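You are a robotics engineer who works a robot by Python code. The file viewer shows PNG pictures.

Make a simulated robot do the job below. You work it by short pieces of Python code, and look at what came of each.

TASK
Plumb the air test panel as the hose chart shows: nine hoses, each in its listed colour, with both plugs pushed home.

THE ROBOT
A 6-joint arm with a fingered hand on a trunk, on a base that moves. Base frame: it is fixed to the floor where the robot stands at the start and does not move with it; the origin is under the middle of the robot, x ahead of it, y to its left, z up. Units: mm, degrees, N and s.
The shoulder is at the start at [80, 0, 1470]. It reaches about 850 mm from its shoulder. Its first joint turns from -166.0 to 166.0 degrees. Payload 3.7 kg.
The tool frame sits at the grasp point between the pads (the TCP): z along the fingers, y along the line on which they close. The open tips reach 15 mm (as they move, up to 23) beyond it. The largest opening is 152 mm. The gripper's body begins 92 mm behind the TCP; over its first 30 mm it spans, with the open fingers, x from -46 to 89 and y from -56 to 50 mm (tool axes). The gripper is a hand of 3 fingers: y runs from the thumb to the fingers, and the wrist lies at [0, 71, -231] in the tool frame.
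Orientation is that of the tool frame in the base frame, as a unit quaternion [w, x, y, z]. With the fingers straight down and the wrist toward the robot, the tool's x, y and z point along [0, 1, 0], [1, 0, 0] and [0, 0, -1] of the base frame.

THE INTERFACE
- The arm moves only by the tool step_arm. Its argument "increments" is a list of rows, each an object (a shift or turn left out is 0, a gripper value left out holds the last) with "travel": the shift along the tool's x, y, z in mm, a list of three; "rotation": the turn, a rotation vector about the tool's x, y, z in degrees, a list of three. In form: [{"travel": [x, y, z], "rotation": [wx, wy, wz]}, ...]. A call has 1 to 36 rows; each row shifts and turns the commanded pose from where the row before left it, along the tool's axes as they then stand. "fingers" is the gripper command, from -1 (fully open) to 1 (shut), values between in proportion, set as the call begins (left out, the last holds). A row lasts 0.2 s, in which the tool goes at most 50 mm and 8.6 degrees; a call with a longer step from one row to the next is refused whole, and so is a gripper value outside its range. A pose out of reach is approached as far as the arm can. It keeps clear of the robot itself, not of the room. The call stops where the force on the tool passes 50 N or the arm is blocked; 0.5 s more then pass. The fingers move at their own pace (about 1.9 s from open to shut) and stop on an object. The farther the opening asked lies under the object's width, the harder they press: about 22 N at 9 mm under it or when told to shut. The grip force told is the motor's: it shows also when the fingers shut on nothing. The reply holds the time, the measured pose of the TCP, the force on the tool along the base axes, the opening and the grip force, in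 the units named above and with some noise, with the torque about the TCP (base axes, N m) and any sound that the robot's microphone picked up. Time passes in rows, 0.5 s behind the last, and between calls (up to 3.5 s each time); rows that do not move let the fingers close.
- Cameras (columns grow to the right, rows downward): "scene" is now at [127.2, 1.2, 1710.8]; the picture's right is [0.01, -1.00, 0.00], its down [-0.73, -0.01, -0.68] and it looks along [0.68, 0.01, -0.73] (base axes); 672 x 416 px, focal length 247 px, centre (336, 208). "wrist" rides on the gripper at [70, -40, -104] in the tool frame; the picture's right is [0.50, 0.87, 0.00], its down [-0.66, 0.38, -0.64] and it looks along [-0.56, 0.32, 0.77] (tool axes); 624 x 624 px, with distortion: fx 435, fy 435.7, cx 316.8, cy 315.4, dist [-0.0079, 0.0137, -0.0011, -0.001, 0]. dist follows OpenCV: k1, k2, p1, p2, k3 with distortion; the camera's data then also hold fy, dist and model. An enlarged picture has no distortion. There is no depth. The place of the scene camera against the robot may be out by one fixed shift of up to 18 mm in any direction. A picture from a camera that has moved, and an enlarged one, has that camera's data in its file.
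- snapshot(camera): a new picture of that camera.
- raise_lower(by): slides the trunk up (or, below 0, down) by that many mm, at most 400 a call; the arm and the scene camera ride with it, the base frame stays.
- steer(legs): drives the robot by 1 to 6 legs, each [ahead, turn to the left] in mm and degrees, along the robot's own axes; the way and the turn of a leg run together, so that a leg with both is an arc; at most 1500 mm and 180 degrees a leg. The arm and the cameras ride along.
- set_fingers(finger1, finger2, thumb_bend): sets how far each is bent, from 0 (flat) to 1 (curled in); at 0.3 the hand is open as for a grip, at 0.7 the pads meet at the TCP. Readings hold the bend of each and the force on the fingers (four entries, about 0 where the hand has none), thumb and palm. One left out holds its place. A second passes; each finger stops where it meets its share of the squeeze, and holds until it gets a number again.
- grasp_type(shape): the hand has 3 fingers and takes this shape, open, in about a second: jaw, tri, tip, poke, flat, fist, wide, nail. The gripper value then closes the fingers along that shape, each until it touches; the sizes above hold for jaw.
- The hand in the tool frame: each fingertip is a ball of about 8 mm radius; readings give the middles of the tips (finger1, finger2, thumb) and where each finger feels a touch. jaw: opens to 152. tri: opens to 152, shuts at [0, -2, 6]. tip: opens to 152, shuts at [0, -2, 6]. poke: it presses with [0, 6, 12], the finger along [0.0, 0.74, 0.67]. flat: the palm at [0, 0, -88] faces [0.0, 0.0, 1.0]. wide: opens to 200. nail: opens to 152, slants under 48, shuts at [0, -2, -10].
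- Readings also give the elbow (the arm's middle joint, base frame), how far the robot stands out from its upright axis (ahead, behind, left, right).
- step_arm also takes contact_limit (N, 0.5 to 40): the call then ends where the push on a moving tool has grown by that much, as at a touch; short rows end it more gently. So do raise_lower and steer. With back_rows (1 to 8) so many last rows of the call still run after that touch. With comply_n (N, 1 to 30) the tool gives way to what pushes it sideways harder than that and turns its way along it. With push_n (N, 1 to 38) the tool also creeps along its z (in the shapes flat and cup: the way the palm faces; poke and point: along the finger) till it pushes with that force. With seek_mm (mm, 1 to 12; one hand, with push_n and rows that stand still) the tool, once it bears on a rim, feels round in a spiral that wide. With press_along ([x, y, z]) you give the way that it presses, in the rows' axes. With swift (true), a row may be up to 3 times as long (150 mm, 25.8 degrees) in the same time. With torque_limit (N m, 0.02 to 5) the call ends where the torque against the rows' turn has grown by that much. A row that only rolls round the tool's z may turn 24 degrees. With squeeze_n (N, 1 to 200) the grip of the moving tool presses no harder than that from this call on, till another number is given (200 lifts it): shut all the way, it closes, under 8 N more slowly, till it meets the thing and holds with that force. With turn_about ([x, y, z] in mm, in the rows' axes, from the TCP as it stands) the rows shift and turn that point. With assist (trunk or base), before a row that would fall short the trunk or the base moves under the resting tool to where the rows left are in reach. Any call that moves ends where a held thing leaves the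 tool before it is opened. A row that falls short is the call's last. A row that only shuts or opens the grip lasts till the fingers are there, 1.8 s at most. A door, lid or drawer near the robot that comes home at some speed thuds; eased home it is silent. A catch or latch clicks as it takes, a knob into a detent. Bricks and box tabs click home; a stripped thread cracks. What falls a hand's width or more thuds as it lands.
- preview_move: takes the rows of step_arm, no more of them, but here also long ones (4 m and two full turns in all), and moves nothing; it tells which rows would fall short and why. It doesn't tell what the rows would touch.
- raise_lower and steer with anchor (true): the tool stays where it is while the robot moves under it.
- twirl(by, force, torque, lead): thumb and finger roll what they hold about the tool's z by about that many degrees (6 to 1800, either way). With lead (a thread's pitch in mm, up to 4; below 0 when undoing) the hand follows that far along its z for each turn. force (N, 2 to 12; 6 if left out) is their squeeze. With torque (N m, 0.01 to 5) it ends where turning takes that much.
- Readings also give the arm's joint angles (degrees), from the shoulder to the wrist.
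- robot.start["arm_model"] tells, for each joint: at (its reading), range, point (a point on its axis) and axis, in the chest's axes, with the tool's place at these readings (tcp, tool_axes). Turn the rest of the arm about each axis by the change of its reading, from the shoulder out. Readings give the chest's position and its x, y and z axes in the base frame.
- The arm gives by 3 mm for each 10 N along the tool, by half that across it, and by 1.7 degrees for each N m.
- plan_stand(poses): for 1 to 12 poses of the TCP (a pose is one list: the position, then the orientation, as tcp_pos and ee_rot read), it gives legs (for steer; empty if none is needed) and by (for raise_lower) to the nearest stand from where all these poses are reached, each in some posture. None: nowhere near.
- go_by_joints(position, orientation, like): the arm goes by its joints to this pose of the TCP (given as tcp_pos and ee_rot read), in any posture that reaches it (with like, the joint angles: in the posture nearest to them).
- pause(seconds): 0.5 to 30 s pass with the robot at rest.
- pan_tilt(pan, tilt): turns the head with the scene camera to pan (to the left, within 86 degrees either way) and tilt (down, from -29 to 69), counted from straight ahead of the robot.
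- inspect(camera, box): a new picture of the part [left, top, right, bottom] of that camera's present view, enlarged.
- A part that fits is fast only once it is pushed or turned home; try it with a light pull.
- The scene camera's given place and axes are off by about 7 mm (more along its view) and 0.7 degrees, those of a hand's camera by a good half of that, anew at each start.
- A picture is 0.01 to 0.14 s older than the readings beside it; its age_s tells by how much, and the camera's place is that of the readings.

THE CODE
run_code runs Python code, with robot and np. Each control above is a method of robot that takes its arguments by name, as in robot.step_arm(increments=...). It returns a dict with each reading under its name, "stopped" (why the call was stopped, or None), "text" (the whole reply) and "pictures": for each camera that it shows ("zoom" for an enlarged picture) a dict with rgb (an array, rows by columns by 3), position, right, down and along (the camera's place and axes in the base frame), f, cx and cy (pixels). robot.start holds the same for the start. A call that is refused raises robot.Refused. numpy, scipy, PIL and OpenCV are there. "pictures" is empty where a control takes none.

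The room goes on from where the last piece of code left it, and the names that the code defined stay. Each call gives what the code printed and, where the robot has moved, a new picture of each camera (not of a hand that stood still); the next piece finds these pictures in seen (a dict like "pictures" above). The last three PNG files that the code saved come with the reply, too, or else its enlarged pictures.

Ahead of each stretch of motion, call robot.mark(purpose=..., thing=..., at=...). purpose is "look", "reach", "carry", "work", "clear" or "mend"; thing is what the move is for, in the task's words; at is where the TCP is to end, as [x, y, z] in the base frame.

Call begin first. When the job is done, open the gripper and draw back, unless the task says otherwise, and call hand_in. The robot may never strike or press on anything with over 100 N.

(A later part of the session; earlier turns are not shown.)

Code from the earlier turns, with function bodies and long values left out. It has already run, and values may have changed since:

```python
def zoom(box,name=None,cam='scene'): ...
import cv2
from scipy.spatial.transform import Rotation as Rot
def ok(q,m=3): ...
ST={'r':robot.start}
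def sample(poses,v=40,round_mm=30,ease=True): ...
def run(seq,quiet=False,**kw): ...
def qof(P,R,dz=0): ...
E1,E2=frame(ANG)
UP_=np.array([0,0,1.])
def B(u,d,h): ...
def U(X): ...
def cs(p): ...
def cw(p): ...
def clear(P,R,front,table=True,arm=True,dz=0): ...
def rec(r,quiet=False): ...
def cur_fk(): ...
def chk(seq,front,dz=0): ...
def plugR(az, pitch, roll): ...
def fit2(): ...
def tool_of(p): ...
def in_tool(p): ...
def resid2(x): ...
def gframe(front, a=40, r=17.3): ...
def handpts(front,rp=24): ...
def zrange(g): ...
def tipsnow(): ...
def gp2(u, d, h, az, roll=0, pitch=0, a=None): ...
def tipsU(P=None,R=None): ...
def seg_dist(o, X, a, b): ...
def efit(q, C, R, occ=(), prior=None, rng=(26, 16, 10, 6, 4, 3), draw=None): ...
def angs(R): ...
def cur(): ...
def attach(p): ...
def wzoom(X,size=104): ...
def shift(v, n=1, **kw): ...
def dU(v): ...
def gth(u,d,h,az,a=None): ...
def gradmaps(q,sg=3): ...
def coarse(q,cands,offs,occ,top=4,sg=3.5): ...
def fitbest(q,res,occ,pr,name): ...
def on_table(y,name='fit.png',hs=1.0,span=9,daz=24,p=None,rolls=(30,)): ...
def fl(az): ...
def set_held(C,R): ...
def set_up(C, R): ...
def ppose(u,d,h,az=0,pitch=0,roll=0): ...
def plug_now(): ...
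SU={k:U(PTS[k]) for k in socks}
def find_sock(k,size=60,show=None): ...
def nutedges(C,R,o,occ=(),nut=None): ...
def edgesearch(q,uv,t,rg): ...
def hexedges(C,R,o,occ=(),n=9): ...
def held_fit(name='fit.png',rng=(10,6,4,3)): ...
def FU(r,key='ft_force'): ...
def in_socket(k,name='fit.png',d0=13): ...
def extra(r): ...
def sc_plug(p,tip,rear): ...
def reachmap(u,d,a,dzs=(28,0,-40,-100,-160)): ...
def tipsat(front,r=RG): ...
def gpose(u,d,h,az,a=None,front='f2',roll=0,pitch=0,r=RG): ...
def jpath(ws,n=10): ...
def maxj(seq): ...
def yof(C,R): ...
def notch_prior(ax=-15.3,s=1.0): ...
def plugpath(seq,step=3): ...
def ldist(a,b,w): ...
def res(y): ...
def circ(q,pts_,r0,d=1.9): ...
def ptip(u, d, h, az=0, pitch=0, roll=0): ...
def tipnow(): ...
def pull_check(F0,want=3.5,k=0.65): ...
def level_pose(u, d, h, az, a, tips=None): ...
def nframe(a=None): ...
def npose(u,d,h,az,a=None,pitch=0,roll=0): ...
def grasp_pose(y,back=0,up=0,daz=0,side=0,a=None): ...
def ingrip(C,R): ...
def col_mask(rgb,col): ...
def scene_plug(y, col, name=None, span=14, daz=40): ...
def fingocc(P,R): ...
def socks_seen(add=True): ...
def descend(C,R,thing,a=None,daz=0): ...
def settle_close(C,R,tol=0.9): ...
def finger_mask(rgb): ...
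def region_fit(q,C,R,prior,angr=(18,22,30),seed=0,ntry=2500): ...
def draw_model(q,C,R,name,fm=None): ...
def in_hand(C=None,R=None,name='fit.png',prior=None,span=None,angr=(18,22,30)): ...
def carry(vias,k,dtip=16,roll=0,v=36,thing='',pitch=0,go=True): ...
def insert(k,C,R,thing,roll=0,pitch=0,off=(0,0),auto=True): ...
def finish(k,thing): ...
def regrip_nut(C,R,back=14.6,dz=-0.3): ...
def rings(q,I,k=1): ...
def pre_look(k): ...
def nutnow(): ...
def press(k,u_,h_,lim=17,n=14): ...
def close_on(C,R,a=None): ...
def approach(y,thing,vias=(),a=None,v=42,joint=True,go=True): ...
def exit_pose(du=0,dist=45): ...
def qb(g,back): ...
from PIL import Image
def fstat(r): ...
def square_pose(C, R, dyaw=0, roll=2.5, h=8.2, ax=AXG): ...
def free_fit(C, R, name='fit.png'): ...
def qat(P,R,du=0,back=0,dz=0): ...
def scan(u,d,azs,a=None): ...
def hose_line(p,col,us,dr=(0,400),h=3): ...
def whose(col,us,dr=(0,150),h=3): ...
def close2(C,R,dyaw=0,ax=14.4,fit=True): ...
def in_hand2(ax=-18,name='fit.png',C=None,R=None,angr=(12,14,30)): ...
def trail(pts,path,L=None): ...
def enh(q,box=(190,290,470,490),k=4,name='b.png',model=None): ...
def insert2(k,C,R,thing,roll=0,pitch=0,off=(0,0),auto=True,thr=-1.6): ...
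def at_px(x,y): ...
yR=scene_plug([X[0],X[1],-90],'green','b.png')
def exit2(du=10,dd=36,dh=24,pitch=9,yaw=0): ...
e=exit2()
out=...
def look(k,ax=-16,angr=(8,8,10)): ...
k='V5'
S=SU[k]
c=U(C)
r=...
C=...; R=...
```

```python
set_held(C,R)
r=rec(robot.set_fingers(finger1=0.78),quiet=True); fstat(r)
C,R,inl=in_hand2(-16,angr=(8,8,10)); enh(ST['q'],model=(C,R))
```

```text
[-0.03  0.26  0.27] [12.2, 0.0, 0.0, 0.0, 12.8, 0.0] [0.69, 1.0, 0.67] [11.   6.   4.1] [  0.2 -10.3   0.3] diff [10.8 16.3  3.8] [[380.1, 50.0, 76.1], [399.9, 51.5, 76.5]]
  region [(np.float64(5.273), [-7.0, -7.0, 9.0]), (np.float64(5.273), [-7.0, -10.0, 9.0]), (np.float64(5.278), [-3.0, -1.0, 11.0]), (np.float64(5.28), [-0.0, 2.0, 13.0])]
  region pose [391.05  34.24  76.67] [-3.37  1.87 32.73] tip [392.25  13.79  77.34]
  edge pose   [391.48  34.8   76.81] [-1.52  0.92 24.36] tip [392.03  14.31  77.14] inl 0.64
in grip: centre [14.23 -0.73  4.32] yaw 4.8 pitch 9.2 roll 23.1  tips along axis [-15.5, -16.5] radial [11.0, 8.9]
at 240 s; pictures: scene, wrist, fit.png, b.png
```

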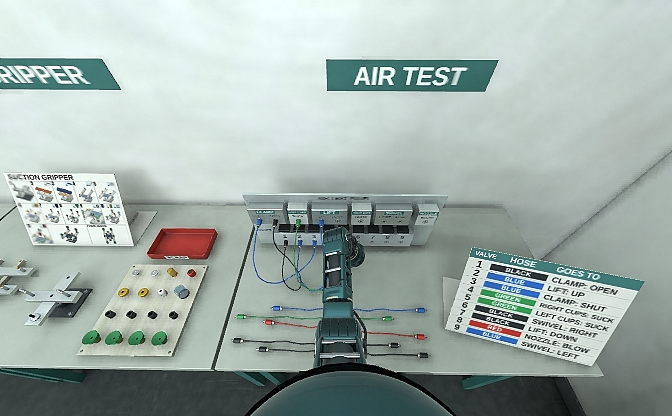

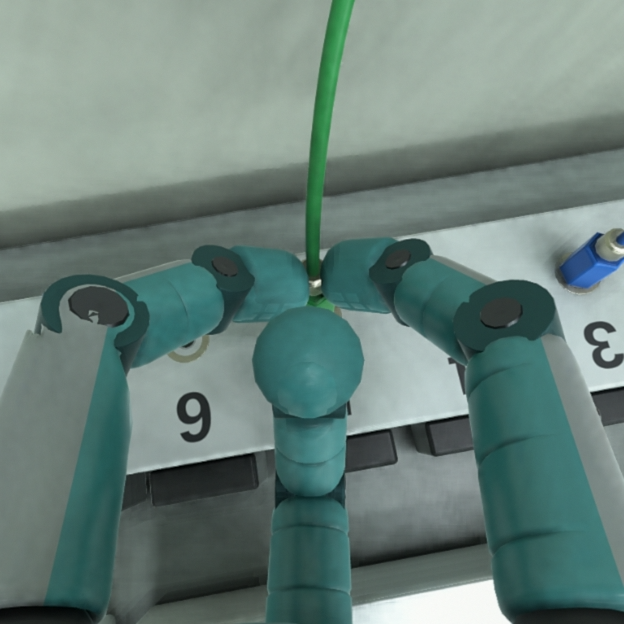

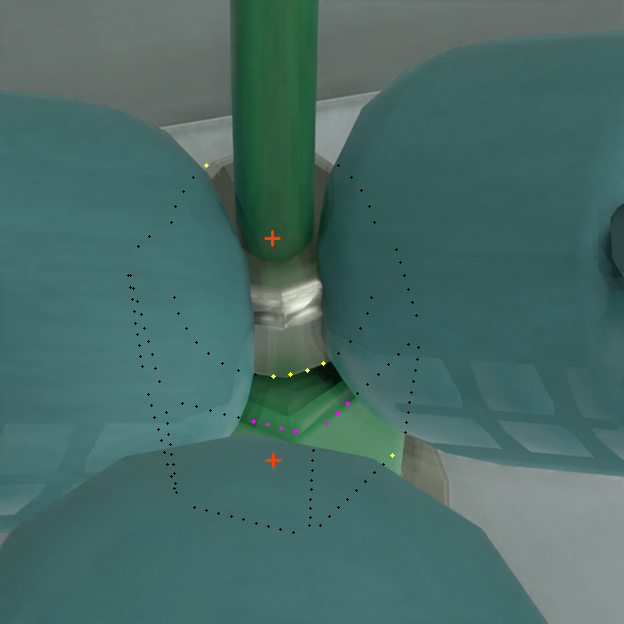

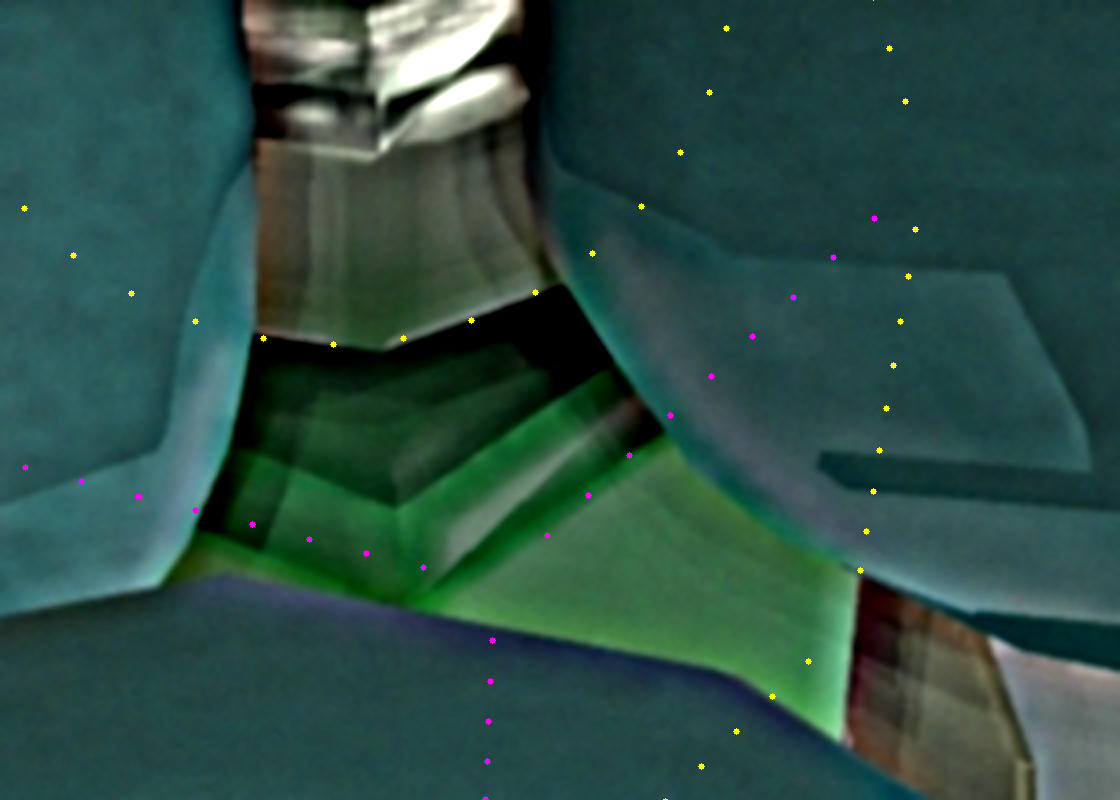

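```python
C=B(391.25,34.8,77.4); R=plugR(-0.5,3.2,30); enh(ST['q'],model=(C,R))
SU['V5']=np.array([390.0,1.9,76.8])
done=insert2('V5',C,R,'press green hose 5 home in valve 5',pitch=0.5)
print(done)
if done: finish('V5','green hose 5 in valve 5')
```

```text
end clearance 7.8 [ -1.  30.  57. -25. -81. -45.]
rows 11 margin 31.7 qmin [ -1.  25.  58. -25. -83. -46.] qmax [ -1.  30.  67. -25. -81. -45.] maxstep 1.7
STOPPED stopped in row 11: the force on the tool changed by as much as was asked; the commanded pose now lies on the row's line, as far along as the tool got
fed: F [ 1.59  1.59 -0.9 ] tip [391.59   0.01  75.84] socket [390.    1.9  76.8] None
nut [391.42  36.01  75.58] corr -1.4 1.3
STOPPED stopped in row 14: the force on the tool changed by as much as was asked; the commanded pose now lies on the row's line, as far along as the tool got
pressed: F [1.41 5.83 2.6 ] nut [390.22  28.35  75.38] heard snap ff [13.9, 0.0, 0.0, 0.0, 14.8, 0.0]
True
pull [ 1.97 -0.89  1.98] ff [12.5, 0.0, 0.0, 0.0, 15.3, 0.0] tips [[379.4, 29.6, 74.8], [398.5, 30.2, 76.1]] None
[[19.3, 10.5, 5.8], [19.4, -10.9, -46.9], [0.4, -20.2, 0.5]] None
in socket [390.39  11.87  75.56] [-0.81  4.4  34.67] inl 0.92 sc 0.62 pin at face [ 0.53  0.03 -0.48]
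at 248 s; pictures: scene, wrist, b.png, a.png
```

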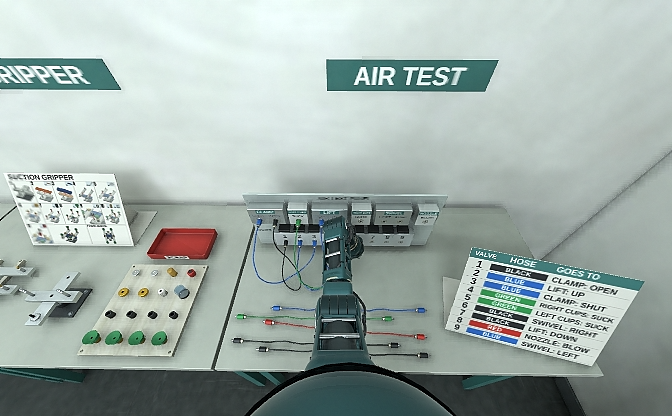

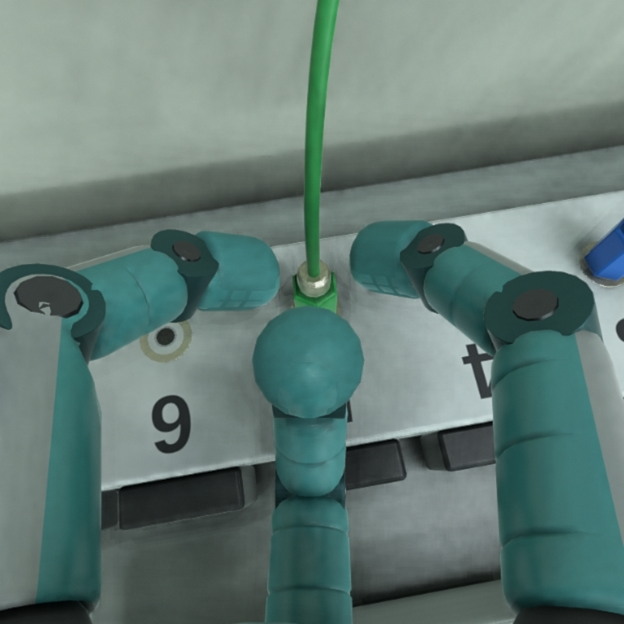

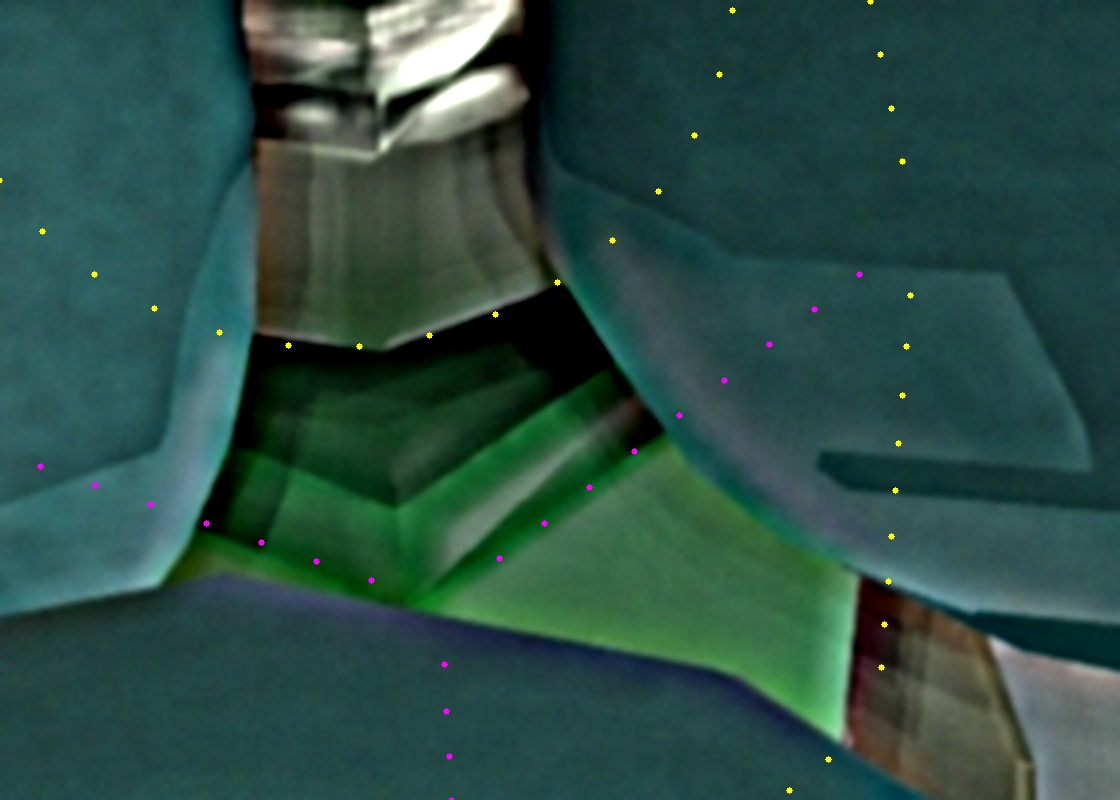

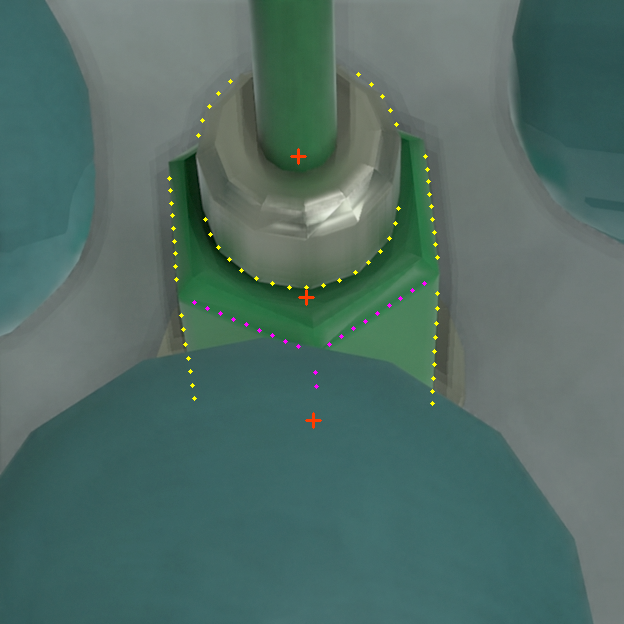

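```python
p=zoom([225,185,485,385],'s.png')
X=at_px(268,322); yG=scene_plug([X[0],X[1],90],'red','b.png')
print(hose_line(p,'green',range(120,220,20),(200,330)),hose_line(p,'red',range(160,260,20),(200,330)))
scan(yG[0],yG[1],[yG[2]])
```

```text
scene plug [141.59 277.03  84.  ] score 1.04
[(120, [262.0]), (140, [261.5]), (160, []), (180, [256.5, 259.5]), (200, [256.0])] [(160, [276.0]), (180, [278.0]), (200, [279.5]), (220, [282.0, 285.0]), (240, [285.2])]
84.0 trunk -270 0 clear 209 pt 87 [ -18.   -1.   84.   10.  -53. -121.]
at 248 s; pictures: s.png, b.png
```

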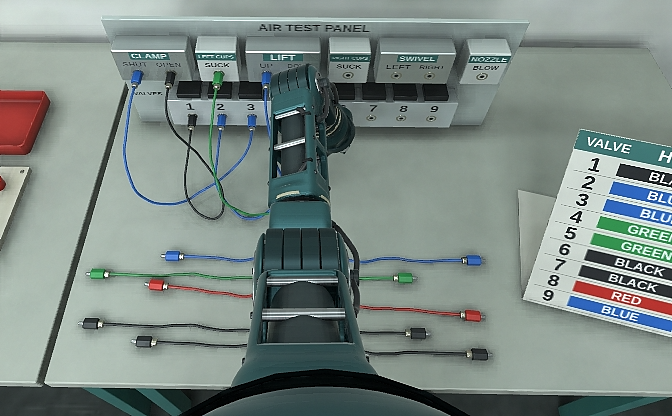

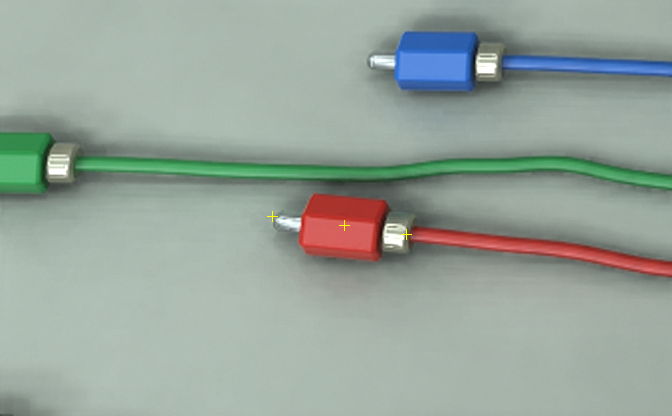

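```python
def approach2(y,thing,vias,side=0,v=44,go=True,up=2.5,a=None):
    g=grasp_pose(y,back=3.5,up=up if side==0 else 1.0,a=a); hv=grasp_pose(y,14,36,side=side,a=a); vias=list(vias)
    land=grasp_pose(y,back=9,up=1.2,side=side,a=a) if side else g
    ws=[cur()]+vias[:1]+jpath(vias+[hv])[1:]+[land]
    seq=sample(ws,v=v,round_mm=16)
    if side: seq+=sample([land,g],v=6,ease=False)
    okk=chk(seq,'f2'); print([U(s_[0]).round().astype(int).tolist() for s_ in seq[::2]])
    if not(okk and go): return None
    robot.mark(purpose='reach',thing=thing,at=[float(x) for x in g[0]])
    r=run(seq,quiet=True); print(FU(r),r['finger forces'],tipsU().round(1).tolist())
    if r['stopped']: return None
    C,R,p=on_table(y,span=5,daz=12,hs=1.0,rolls=(20,30,40)); ingrip(C,R); return C,R
y=[yG[0]-1,yG[1]+0.5,yG[2]]
out=approach2(y,'left plug of red hose 8',[exit2(8,42,28,6),npose(340,215,140,30,pitch=8)],side=7)
```

```text
rows 18 margin 27.9 qmin [ -18.  -12.   66.  -25.  -87. -122.] qmax [  8.  26. 118.  11. -53. -46.] maxstep 15.5
clear panel 26.7 (pt 8) table 1.1
[[394, 41, 89], [387, 96, 104], [364, 151, 115], [342, 209, 143], [290, 222, 120], [239, 240, 93], [193, 265, 69], [163, 285, 32], [159, 281, 18]]
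[-0.27  0.16 -0.3 ] [0.1, 0.0, 0.0, 0.1, 0.2, 0.1] [[161.5, 297.7, 8.7], [164.3, 262.4, 9.9]]
plug [143.49 277.     7.44] [84.98 -0.04 30.37] inliers 0.96 score 0.83
in grip: centre [14.82 -1.45 -3.45] yaw 1.0 pitch -0.0 roll 30.2  tips along axis [-19.7, -19.4] radial [19.1, 16.5]
at 252 s; pictures: scene, wrist, fit.png
```

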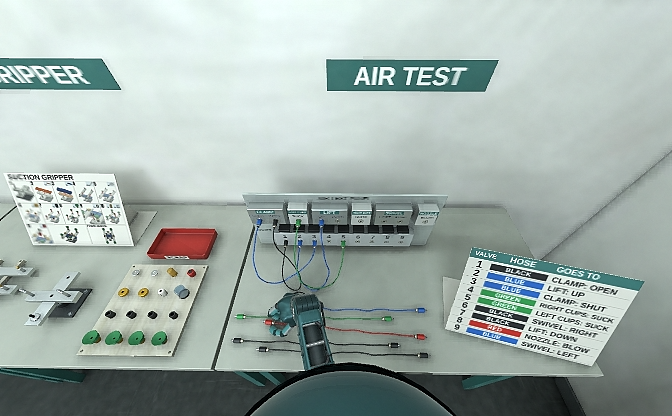

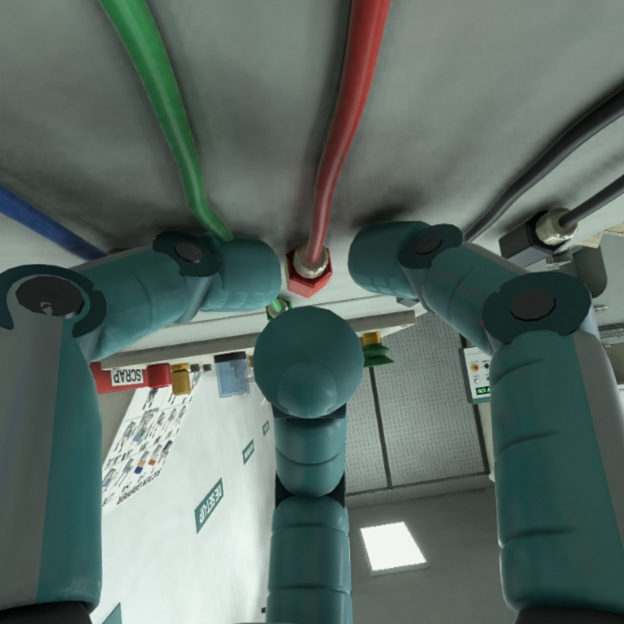

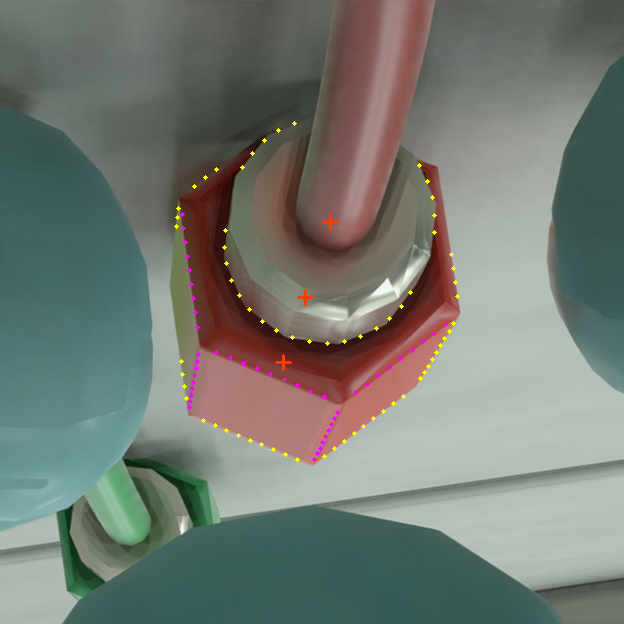

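```python
def close3(C,R,dyaw=0,ax=13.9,f1=0.77):
    r=rec(robot.set_fingers(finger1=0.65,thumb_bend=0.635),quiet=True)
    g=square_pose(C,R,dyaw=dyaw,roll=1.5,h=U(C)[2]-0.6,ax=ax); q_=qof(*g)
    print('trim',U(g[0])-U(cur()[0]),q_.round(),'clear %.0f'%clear(*g,'f2')[0][0])
    assert ok(q_,1)
    Rp=plugR(angs(R)[0],0,0); tp=lambda:np.array([Rp.T@(cur()[0]+cur()[1]@t-C) for t in tipsnow()])
    r=run(sample([cur(),g],v=6,ease=False),quiet=True); print(FU(r),r['finger forces'],'tips',tp().round(1).tolist()); t=tp().mean(0)
    if (t[2]>1.3 and FU(r)[2]<1.5) or t[0]<-18.3:
        P,Rt=cur(); r=run([(P-UP_*max(0,t[2]-0.3)+Rp[:,0]*(-16.6-t[0]),Rt)],quiet=True); print('  again',FU(r),'tips',tp().round(1).tolist())
    r=rec(robot.set_fingers(finger1=f1,thumb_bend=0.67),quiet=True); fstat(r)
    if min(r['finger forces'][0],r['finger forces'][4])<9.5:
        r=rec(robot.set_fingers(finger1=0.78,thumb_bend=0.675),quiet=True); fstat(r)
    P,Rt=cur(); c,G=nframe(); R0=Rt@G@Rot.from_euler('ZYX',[8,-6,angs(R)[2]],degrees=True).as_matrix()
    C,R,inl=in_hand2(-16.5,C=C,R=R0,angr=(12,10,25)); P,Rt=cur(); print('pinch mid in plug frame',R.T@(P+Rt@np.mean(tipsnow(),axis=0)-C))
    set_held(C,R); set_up(C,R); return C,R,inl
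C,R=out; C,R,inl=close3(C,R,dyaw=0)
```

```text
trim [-1.06 -2.33 -3.78] [ -17.    1.   82.   12.  -54. -124.] clear 205
[ 0.68 -0.15  2.3 ] [0.7, 0.0, 0.0, 0.1, 0.2, 0.0] tips [[-15.8, 14.1, 0.8], [-16.3, -14.4, 2.0]]
[ 0.42 -0.18  0.65] [8.7, 0.0, 0.0, 0.0, 9.2, 0.0] [0.67, 1.0, 0.68] [11.8  6.8  5. ] [ 0.  -9.   1.8] diff [11.8 15.8  3.2] [[157.8, 288.3, 8.9], [157.7, 268.3, 9.4]]
[-0.07  0.06  0.8 ] [10.4, 0.0, 0.1, 0.1, 10.8, 0.0] [0.69, 1.0, 0.66] [11.   6.1  4.7] [ -0.2 -10.7   1.3] diff [11.2 16.8  3.4] [[157.1, 287.1, 9.7], [157.9, 266.6, 9.5]]
  region [(np.float64(5.899), [1.0, -1.0, 2.0]), (np.float64(5.901), [1.0, -2.0, 2.0]), (np.float64(5.907), [3.0, 2.0, 4.0]), (np.float64(5.919), [4.0, 3.0, 3.0])]
  region pose [141.13 276.72  11.64] [93.32  8.23 33.79] tip [120.88 277.89  14.57]
  edge pose   [141.18 276.85  11.64] [93.49  8.08 34.  ] tip [120.93 278.09  14.52] inl 0.86
in grip: centre [15.33  0.42  2.85] yaw 8.7 pitch 7.6 roll 32.5  tips along axis [-15.4, -17.4] radial [11.2, 9.2]
pinch mid in plug frame [-16.39   0.97  -0.3 ]
at 256 s; pictures: scene, wrist, fit.png
```

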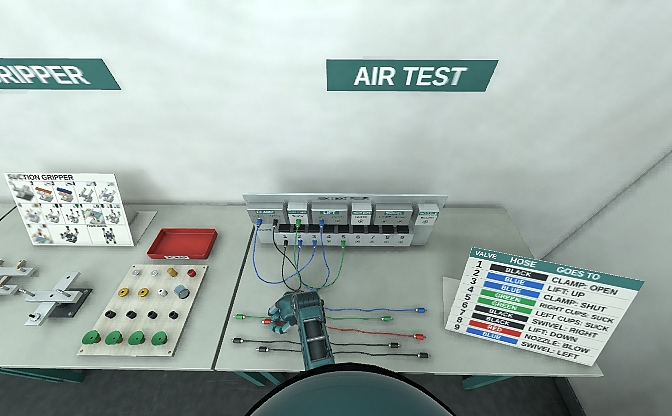

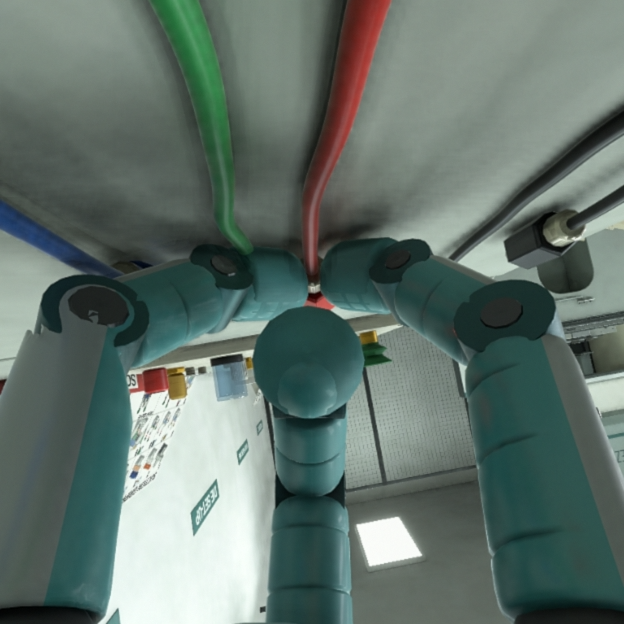

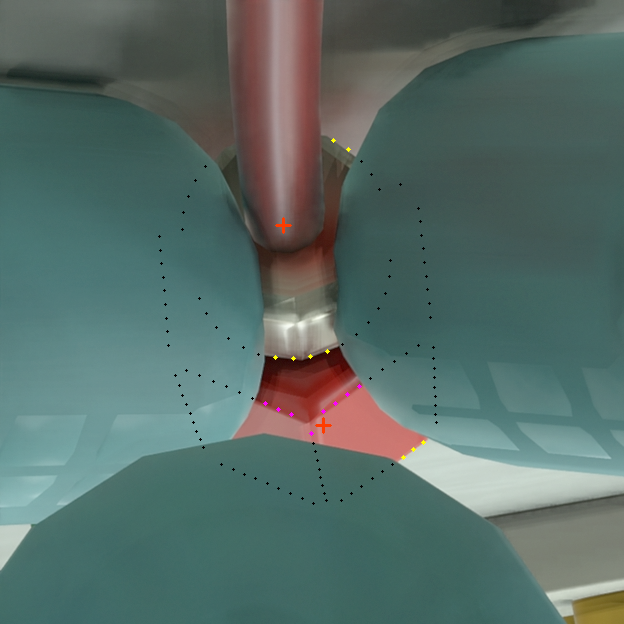

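```python
k='V8'; S=SU[k]; c=U(C)
r=carry([ppose(c[0]+10,c[1]-8,75,85,7),ppose(310,215,125,45,6),ppose(490,135,100,10,3),ptip(S[0]-2,60,S[2]+2,0),ptip(S[0],38,S[2])],k,thing='red hose 8 to valve 8',v=38)
if r is not None: C,R=look(k,-16.5)
p=zoom([225,185,485,385],'s.png')
```

```text
rows 18 margin 30.6 qmin [ -17.   -8.   61.  -22.  -80. -121.] qmax [ 21.  28. 116.  10. -57. -60.] maxstep 11.5
clear panel 36.5 (pt 8) table 12.4
[[143, 275, 26, 92, 8], [193, 254, 88, 74, 7], [273, 227, 113, 54, 6], [365, 190, 117, 34, 5], [469, 144, 103, 14, 3], [552, 73, 79, 0, 0]]
t 259.8 stop None tcp [971.4, -234.5, 935.4] F [0.8, 0.1, -0.7] M [-0.02, 0.03, 0.0] bend [0.69, 1.0, 0.67] ff [9.9, 0.1, 0.1, 0.0, 10.8, 0.0]
   tips [[11.0, 6.1, 4.7], [19.4, -10.9, -46.9], [-0.1, -10.0, 0.8]] q [19.3, 28.3, 0.0, 60.1, -21.6, -71.5, -60.5] chest [411.5, 73.9, 1475.9] base [408.9, 78.1, -12.2]
   ! touch: [[8.2, 0.8, 5.0], -, [2.7, -7.8, 6.1]]
  region [(np.float64(5.803), [1.0, -4.0, 1.0]), (np.float64(5.808), [1.0, -4.0, 2.0]), (np.float64(5.812), [-0.0, -6.0, 1.0]), (np.float64(5.813), [-0.0, -2.0, 8.0])]
  region pose [556.18  34.54  77.91] [-1.18  3.29 35.01] tip [556.6   14.08  79.09]
  edge pose   [556.19  33.77  77.67] [-0.7   3.12 35.82] tip [556.44  13.3   78.79] inl 0.83
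in grip: centre [15.35  0.16  3.69] yaw 7.7 pitch 10.6 roll 34.5  tips along axis [-15.7, -17.4] radial [11.2, 8.8]
held [555.91  33.87  76.84] [ 0.35  0.05 33.88] socket [555.45   1.9   76.7 ]
V6 [445.91   1.9   76.42] [ 0.56  0.   -0.28] 6698 0.98
at 260 s; pictures: scene, wrist, fit.png, a.png, s.png
```

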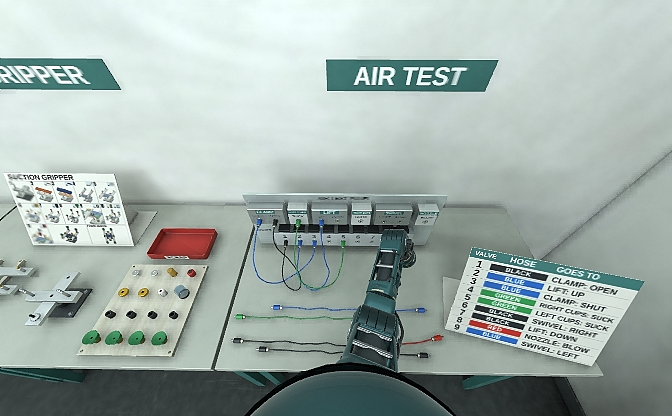

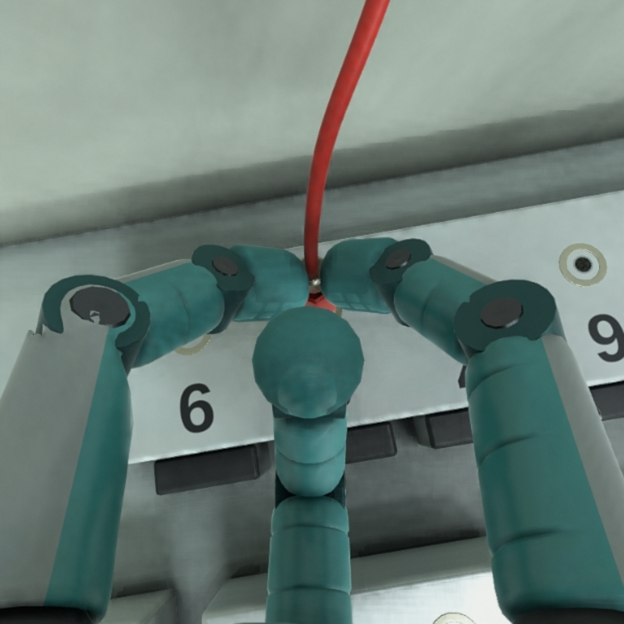

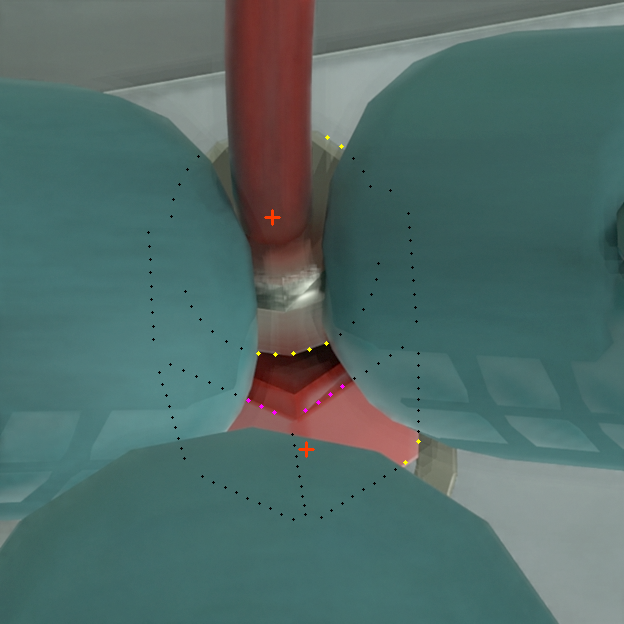

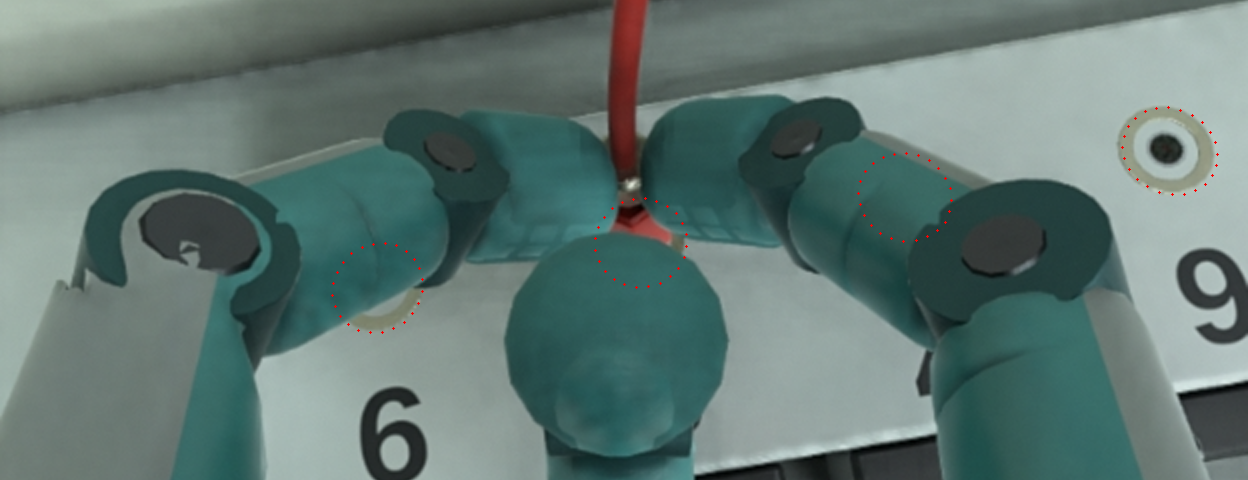

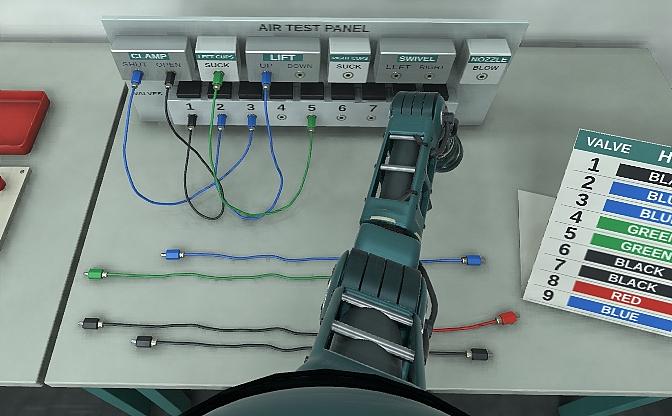

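```python
SU['V8']=np.array([555.7,1.9,76.5])
done=insert2('V8',C,R,'press red hose 8 home in valve 8',off=(0,0.3))
print(done)
if done: finish('V8','red hose 8 in valve 8')
```

```text
end clearance 10.1 [ 18.  36.  47. -23. -70. -59.]
rows 12 margin 42.5 qmin [ 18.  29.  48. -23. -73. -61.] qmax [ 19.  36.  59. -22. -70. -59.] maxstep 1.6
fed: F [ 0.46  3.89 -1.1 ] tip [554.08  -1.08  76.39] socket [555.7   1.9  76.5] None
nut [553.83  34.92  76.61] corr 1.9 0.3
STOPPED stopped in row 14: the force on the tool changed by as much as was asked; the commanded pose now lies on the row's line, as far along as the tool got
pressed: F [-1.56  8.14  2.4 ] nut [554.59  26.73  74.39] heard snap ff [13.6, 0.2, 0.1, 0.0, 10.0, 0.0]
True
pull [-0.03 -1.87  2.26] ff [13.1, 0.0, 0.0, 0.0, 15.8, 0.1] tips [[544.2, 28.6, 75.4], [563.3, 28.4, 74.9]] None
[[20.2, 11.1, 5.9], [19.4, -10.9, -46.9], [-0.3, -19.9, 0.0]] None
in socket [555.02  11.51  75.38] [ 0.01  5.01 33.47] inl 0.89 sc 0.69 pin at face [-0.69  0.04 -0.28]
at 269 s; pictures: scene, wrist, a.png
```

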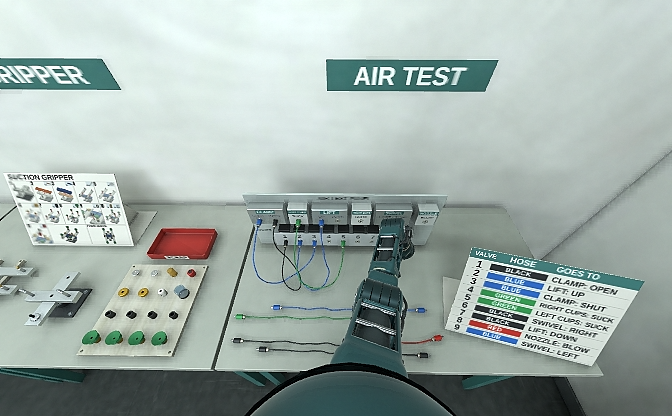

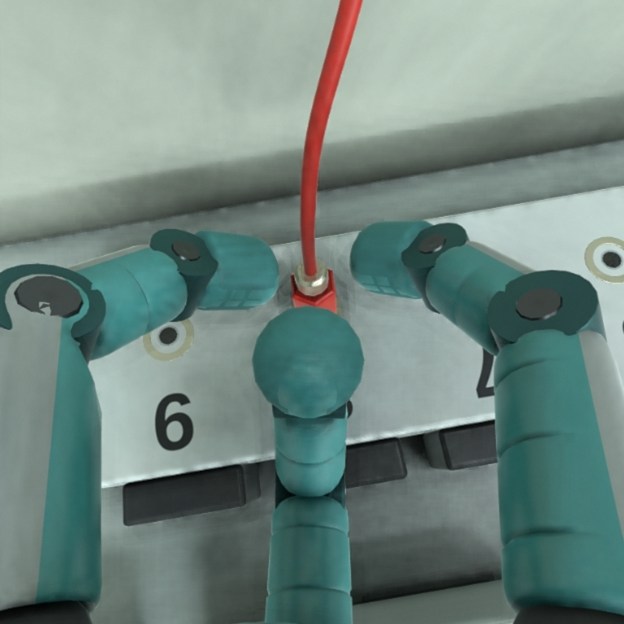

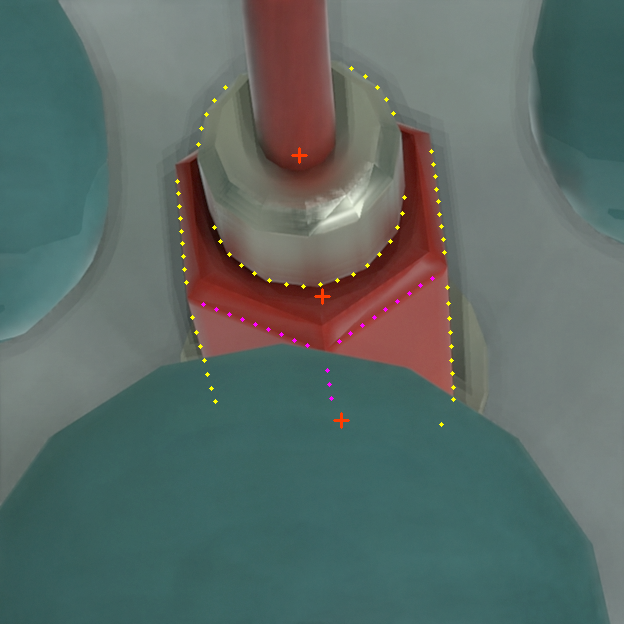

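```python
X=at_px(437,338); yR=scene_plug([X[0],X[1],-78],'red','b.png'); scan(yR[0],yR[1],[yR[2],yR[2]+8,yR[2]+15])
pz=zoom([410,235,530,375],'s.png'); q=cs(pz); print(q['rgb'].shape)
```

```text
scene plug [689.25 317.28 -76.  ] score 1.00
-76.0 trunk -150 0 clear 38 pt 8 [ 35.   0.  83. -32. -85.  -7.]
-68.0 trunk -180 0 clear 36 pt 8 [ 38.  -2.  85. -32. -79. -17.]
-61.0 trunk -200 0 clear 34 pt 8 [ 41.  -4.  87. -31. -74. -26.]
(416, 672, 3)
at 269 s; pictures: b.png, s.png
```

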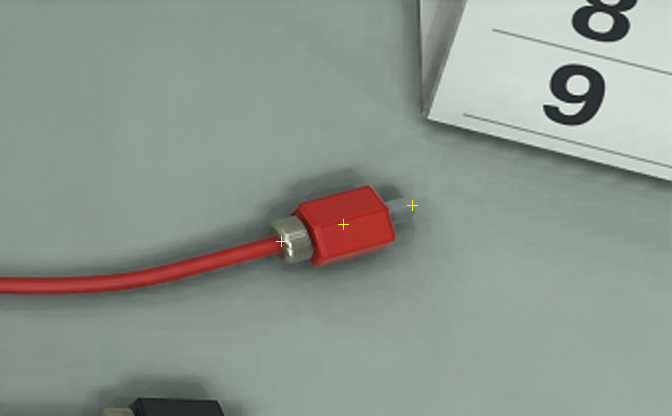

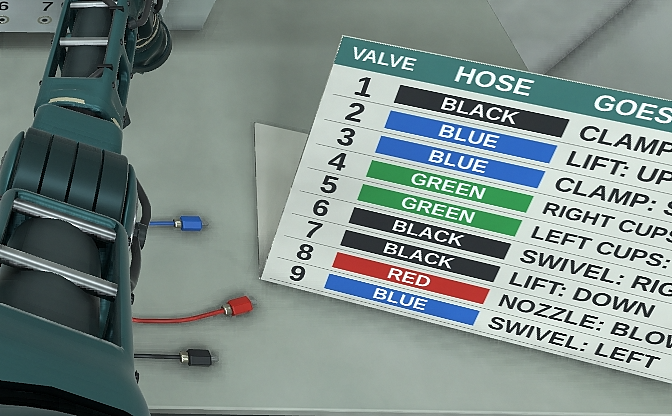

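```python
y=[yR[0]-1,yR[1]+0.5,yR[2]]
out=approach2(y,'second plug of red hose 8',[exit2(8,42,28,5),npose(610,210,110,-38,pitch=5)])
if out:
    C,R=out
    if abs(angs(R)[0]-y[2])<6 and np.hypot(*(U(C)[:2]-y[:2]))<5: C,R,inl=close3(C,R,dyaw=0)
```

```text
rows 13 margin 22.9 qmin [ 19.  -3.  56. -32. -92. -65.] qmax [ 34.  32. 102. -20. -74.  -7.] maxstep 16.0
clear panel 26.7 (pt 8) table 2.6
[[558, 41, 89], [578, 100, 103], [601, 166, 106], [622, 225, 106], [644, 268, 80], [661, 318, 56], [674, 324, 20]]
[ 0.37  0.74 -0.7 ] [0.0, 0.0, 0.1, 0.0, 0.0, 0.0] [[663.2, 308.2, 11.2], [673.4, 343.0, 10.9]]
plug [689.17 319.03   8.42] [-76.04   0.18  30.26] inliers 0.95 score 0.82
in grip: centre [17.35  0.1  -4.68] yaw -0.0 pitch -0.1 roll 30.3  tips along axis [-22.6, -21.1] radial [17.0, 19.6]
trim [ 3.46 -0.28 -4.65] [ 36.  -0.  83. -31. -83.  -7.] clear 38
[-0.05  0.22  0.7 ] [0.3, 0.0, 0.0, 0.1, 0.0, 0.0] tips [[-16.0, 14.4, 0.1], [-15.9, -13.1, -0.0]]
[ 0.03  0.08 -0.13] [11.8, 0.0, 0.0, 0.1, 12.2, 0.0] [0.69, 1.0, 0.68] [10.5  5.8  4.9] [ 0.9 -9.4  1.9] diff [ 9.6 15.2  3. ] [[672.9, 312.8, 10.1], [677.9, 330.3, 9.7]]
  region [(np.float64(4.897), [4.0, -1.0, -17.0]), (np.float64(4.902), [4.0, -0.0, 43.0]), (np.float64(4.909), [5.0, -5.0, -25.0]), (np.float64(4.922), [5.0, -1.0, -11.0])]
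  region pose [690.7  314.97  11.21] [-65.2    9.12  13.91] tip [709.07 306.48  14.46]
  edge pose   [690.59 315.51  11.39] [-64.55   9.5   11.8 ] tip [708.85 306.82  14.77] inl 0.78
in grip: centre [15.49  1.8   2.25] yaw 11.7 pitch 9.5 roll 10.4  tips along axis [-14.8, -17.9] radial [10.1, 8.0]
pinch mid in plug frame [-16.35   1.3    0.99]
at 275 s; pictures: scene, wrist, fit.png
```

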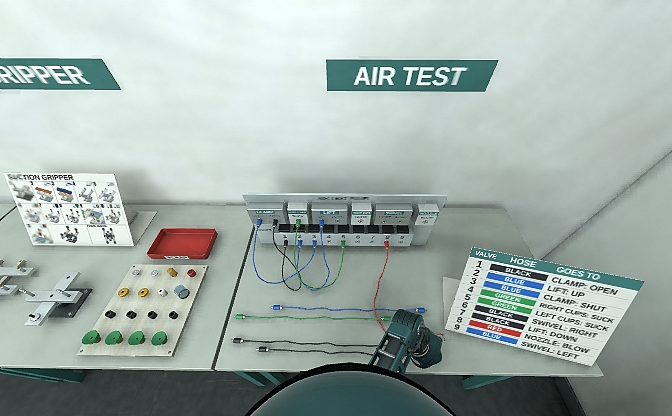

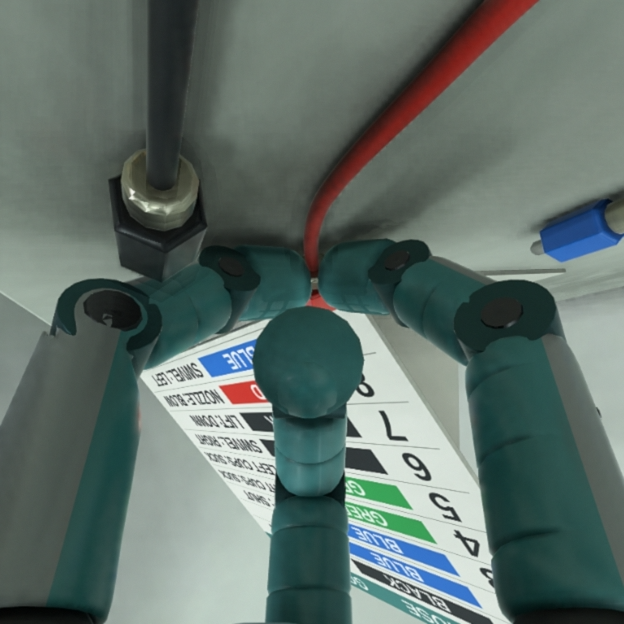

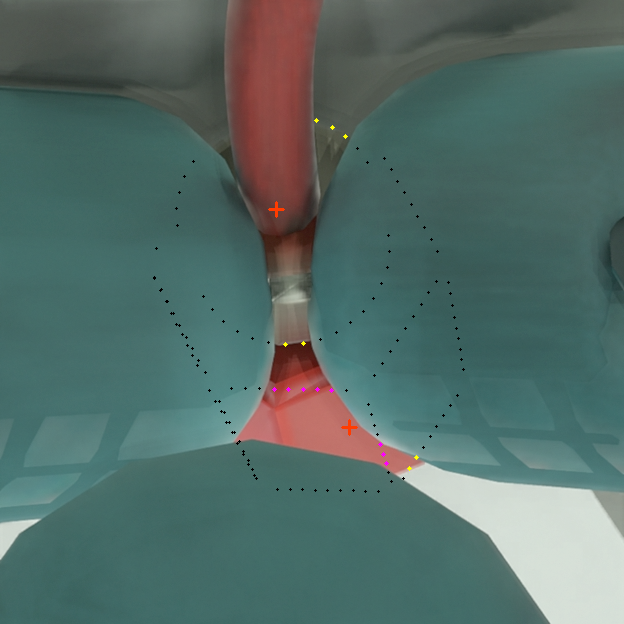

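```python
a=angs(R); C,R,inl=in_hand2(-18.5,C=C,R=plugR(a[0],a[1]-1,45),angr=(8,8,8)); enh(ST['q'],model=(C,R)); set_held(C,R); set_up(C,R)
k='BLOW'; S=SU[k]; c=U(C)
r=carry([ppose(c[0]-22,c[1]-8,70,-58,8),ppose(650,200,150,-22,6),ptip(S[0]-6,85,S[2]-6,-3,2),ptip(S[0],40,S[2])],k,dtip=17,thing='red hose 8 to NOZZLE BLOW',v=38,go=False)
```

```text
region [(np.float64(4.811), [-1.0, -4.0, -0.0]), (np.float64(4.812), [-1.0, -4.0, -2.0]), (np.float64(4.82), [-1.0, -5.0, -5.0]), (np.float64(4.822), [2.0, 0.0, -2.0])]
  region pose [692.55 315.46  11.37] [-67.93  10.7   45.44] tip [711.22 307.9   15.17]
  edge pose   [692.54 315.51  11.35] [-67.49  10.88  45.54] tip [711.14 307.81  15.22] inl 0.78
in grip: centre [17.38  1.32  2.23] yaw 8.8 pitch 10.9 roll 44.1  tips along axis [-17.0, -19.2] radial [10.2, 8.3]
rows 14 margin 19.1 qmin [ 31.  -3.  66. -30. -96. -82.] qmax [ 36.  41. 107. -17. -86. -12.] maxstep 10.3
clear panel 15.2 (pt 34) table 11.9
[[688, 314, 25, -65, 10], [665, 278, 92, -48, 7], [654, 220, 135, -29, 6], [659, 139, 179, -10, 3], [671, 49, 202, 0, 0]]
at 275 s; pictures: fit.png, b.png
```

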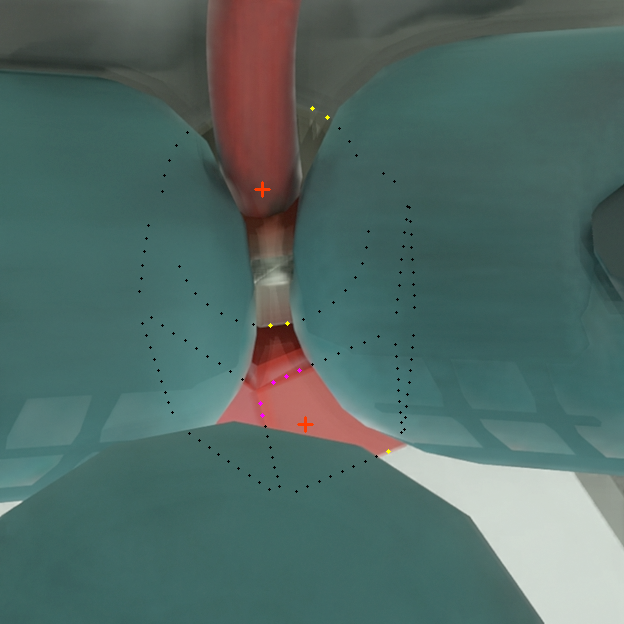

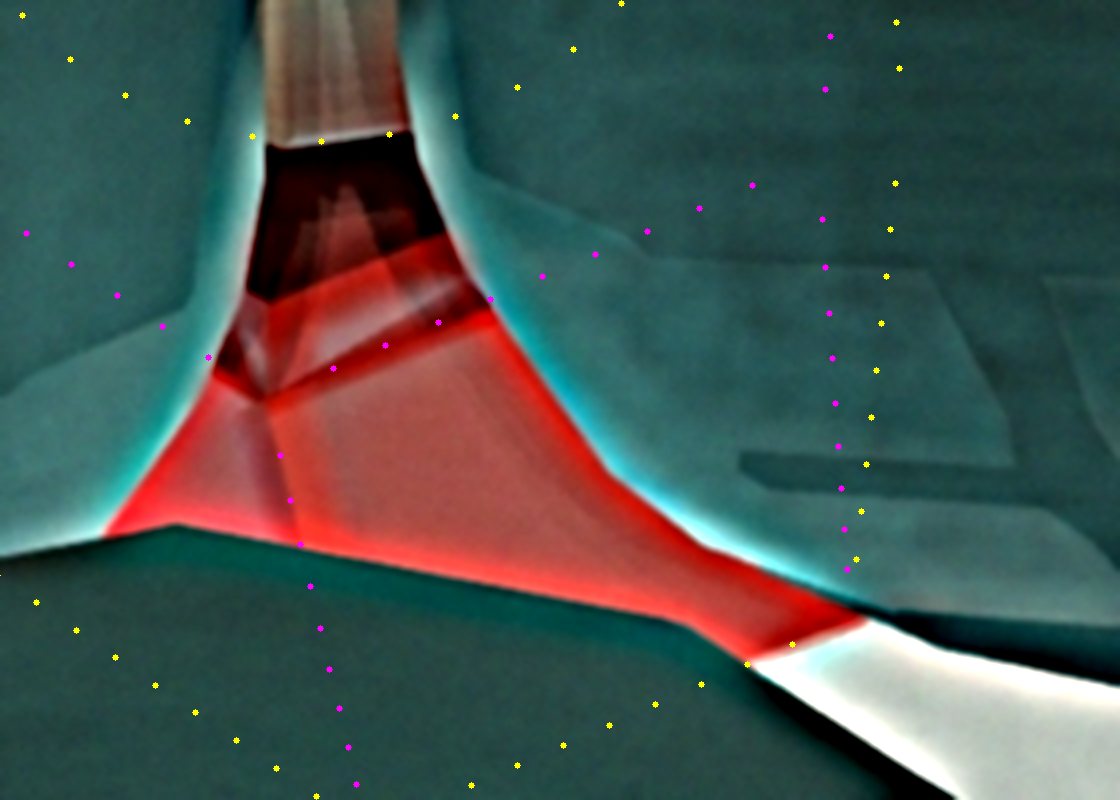

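```python
r=carry([ppose(c[0]-28,c[1]-8,70,-58,8),ppose(638,200,150,-22,6),ptip(S[0]-10,85,S[2]-6,-3,2),ptip(S[0],40,S[2])],k,dtip=17,thing='red hose 8 to NOZZLE BLOW',v=38)
if r is not None: C,R=look(k,-18.5,angr=(6,6,6)); enh(ST['q'],model=(C,R))
```

```text
rows 14 margin 18.4 qmin [ 31.  -4.  66. -30. -97. -81.] qmax [ 36.  41. 108. -17. -86. -11.] maxstep 10.7
clear panel 16.5 (pt 34) table 11.6
[[686, 314, 24, -65, 10], [658, 278, 91, -48, 7], [643, 220, 135, -29, 6], [653, 138, 179, -10, 3], [671, 49, 202, 0, 0]]
t 277.7 stop None tcp [938.0, -346.6, 1059.6] F [1.1, -0.1, -0.3] M [-0.01, 0.0, 0.04] bend [0.7, 1.0, 0.68] ff [11.2, 0.1, 0.0, 0.0, 11.8, 0.0]
   tips [[9.8, 5.8, 3.6], [19.4, -10.9, -46.9], [0.9, -9.4, 1.9]] q [31.5, 40.6, 0.0, 66.0, -18.0, -87.6, -79.0] chest [412.9, 74.7, 1476.3] base [408.9, 78.1, -12.2]
   ! touch: [[8.1, 1.8, 6.9], -, [4.0, -6.8, 8.8]]
  region [(np.float64(5.169), [-1.0, 2.0, 13.0]), (np.float64(5.175), [-1.0, 1.0, 11.0]), (np.float64(5.177), [0.0, 0.0, 7.0]), (np.float64(5.178), [0.0, 0.0, 8.0])]
  region pose [671.07  38.21 200.05] [ 0.58 -1.74 58.51] tip [670.87  17.72 199.43]
  edge pose   [671.11  38.41 200.08] [-0.77 -3.   58.05] tip [671.39  17.94 199.01] inl 0.76
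in grip: centre [17.23  1.92  2.11] yaw 8.1 pitch 7.9 roll 56.7  tips along axis [-17.4, -19.1] radial [9.0, 8.9]
held [671.73  38.34 200.17] [-0.19  0.08 45.57] socket [671.38   1.9  201.95]
V9 [609.64   1.9   76.31] [-0.86  0.   -0.39] 3575 0.98
at 278 s; pictures: scene, wrist, fit.png, a.png, b.png
```

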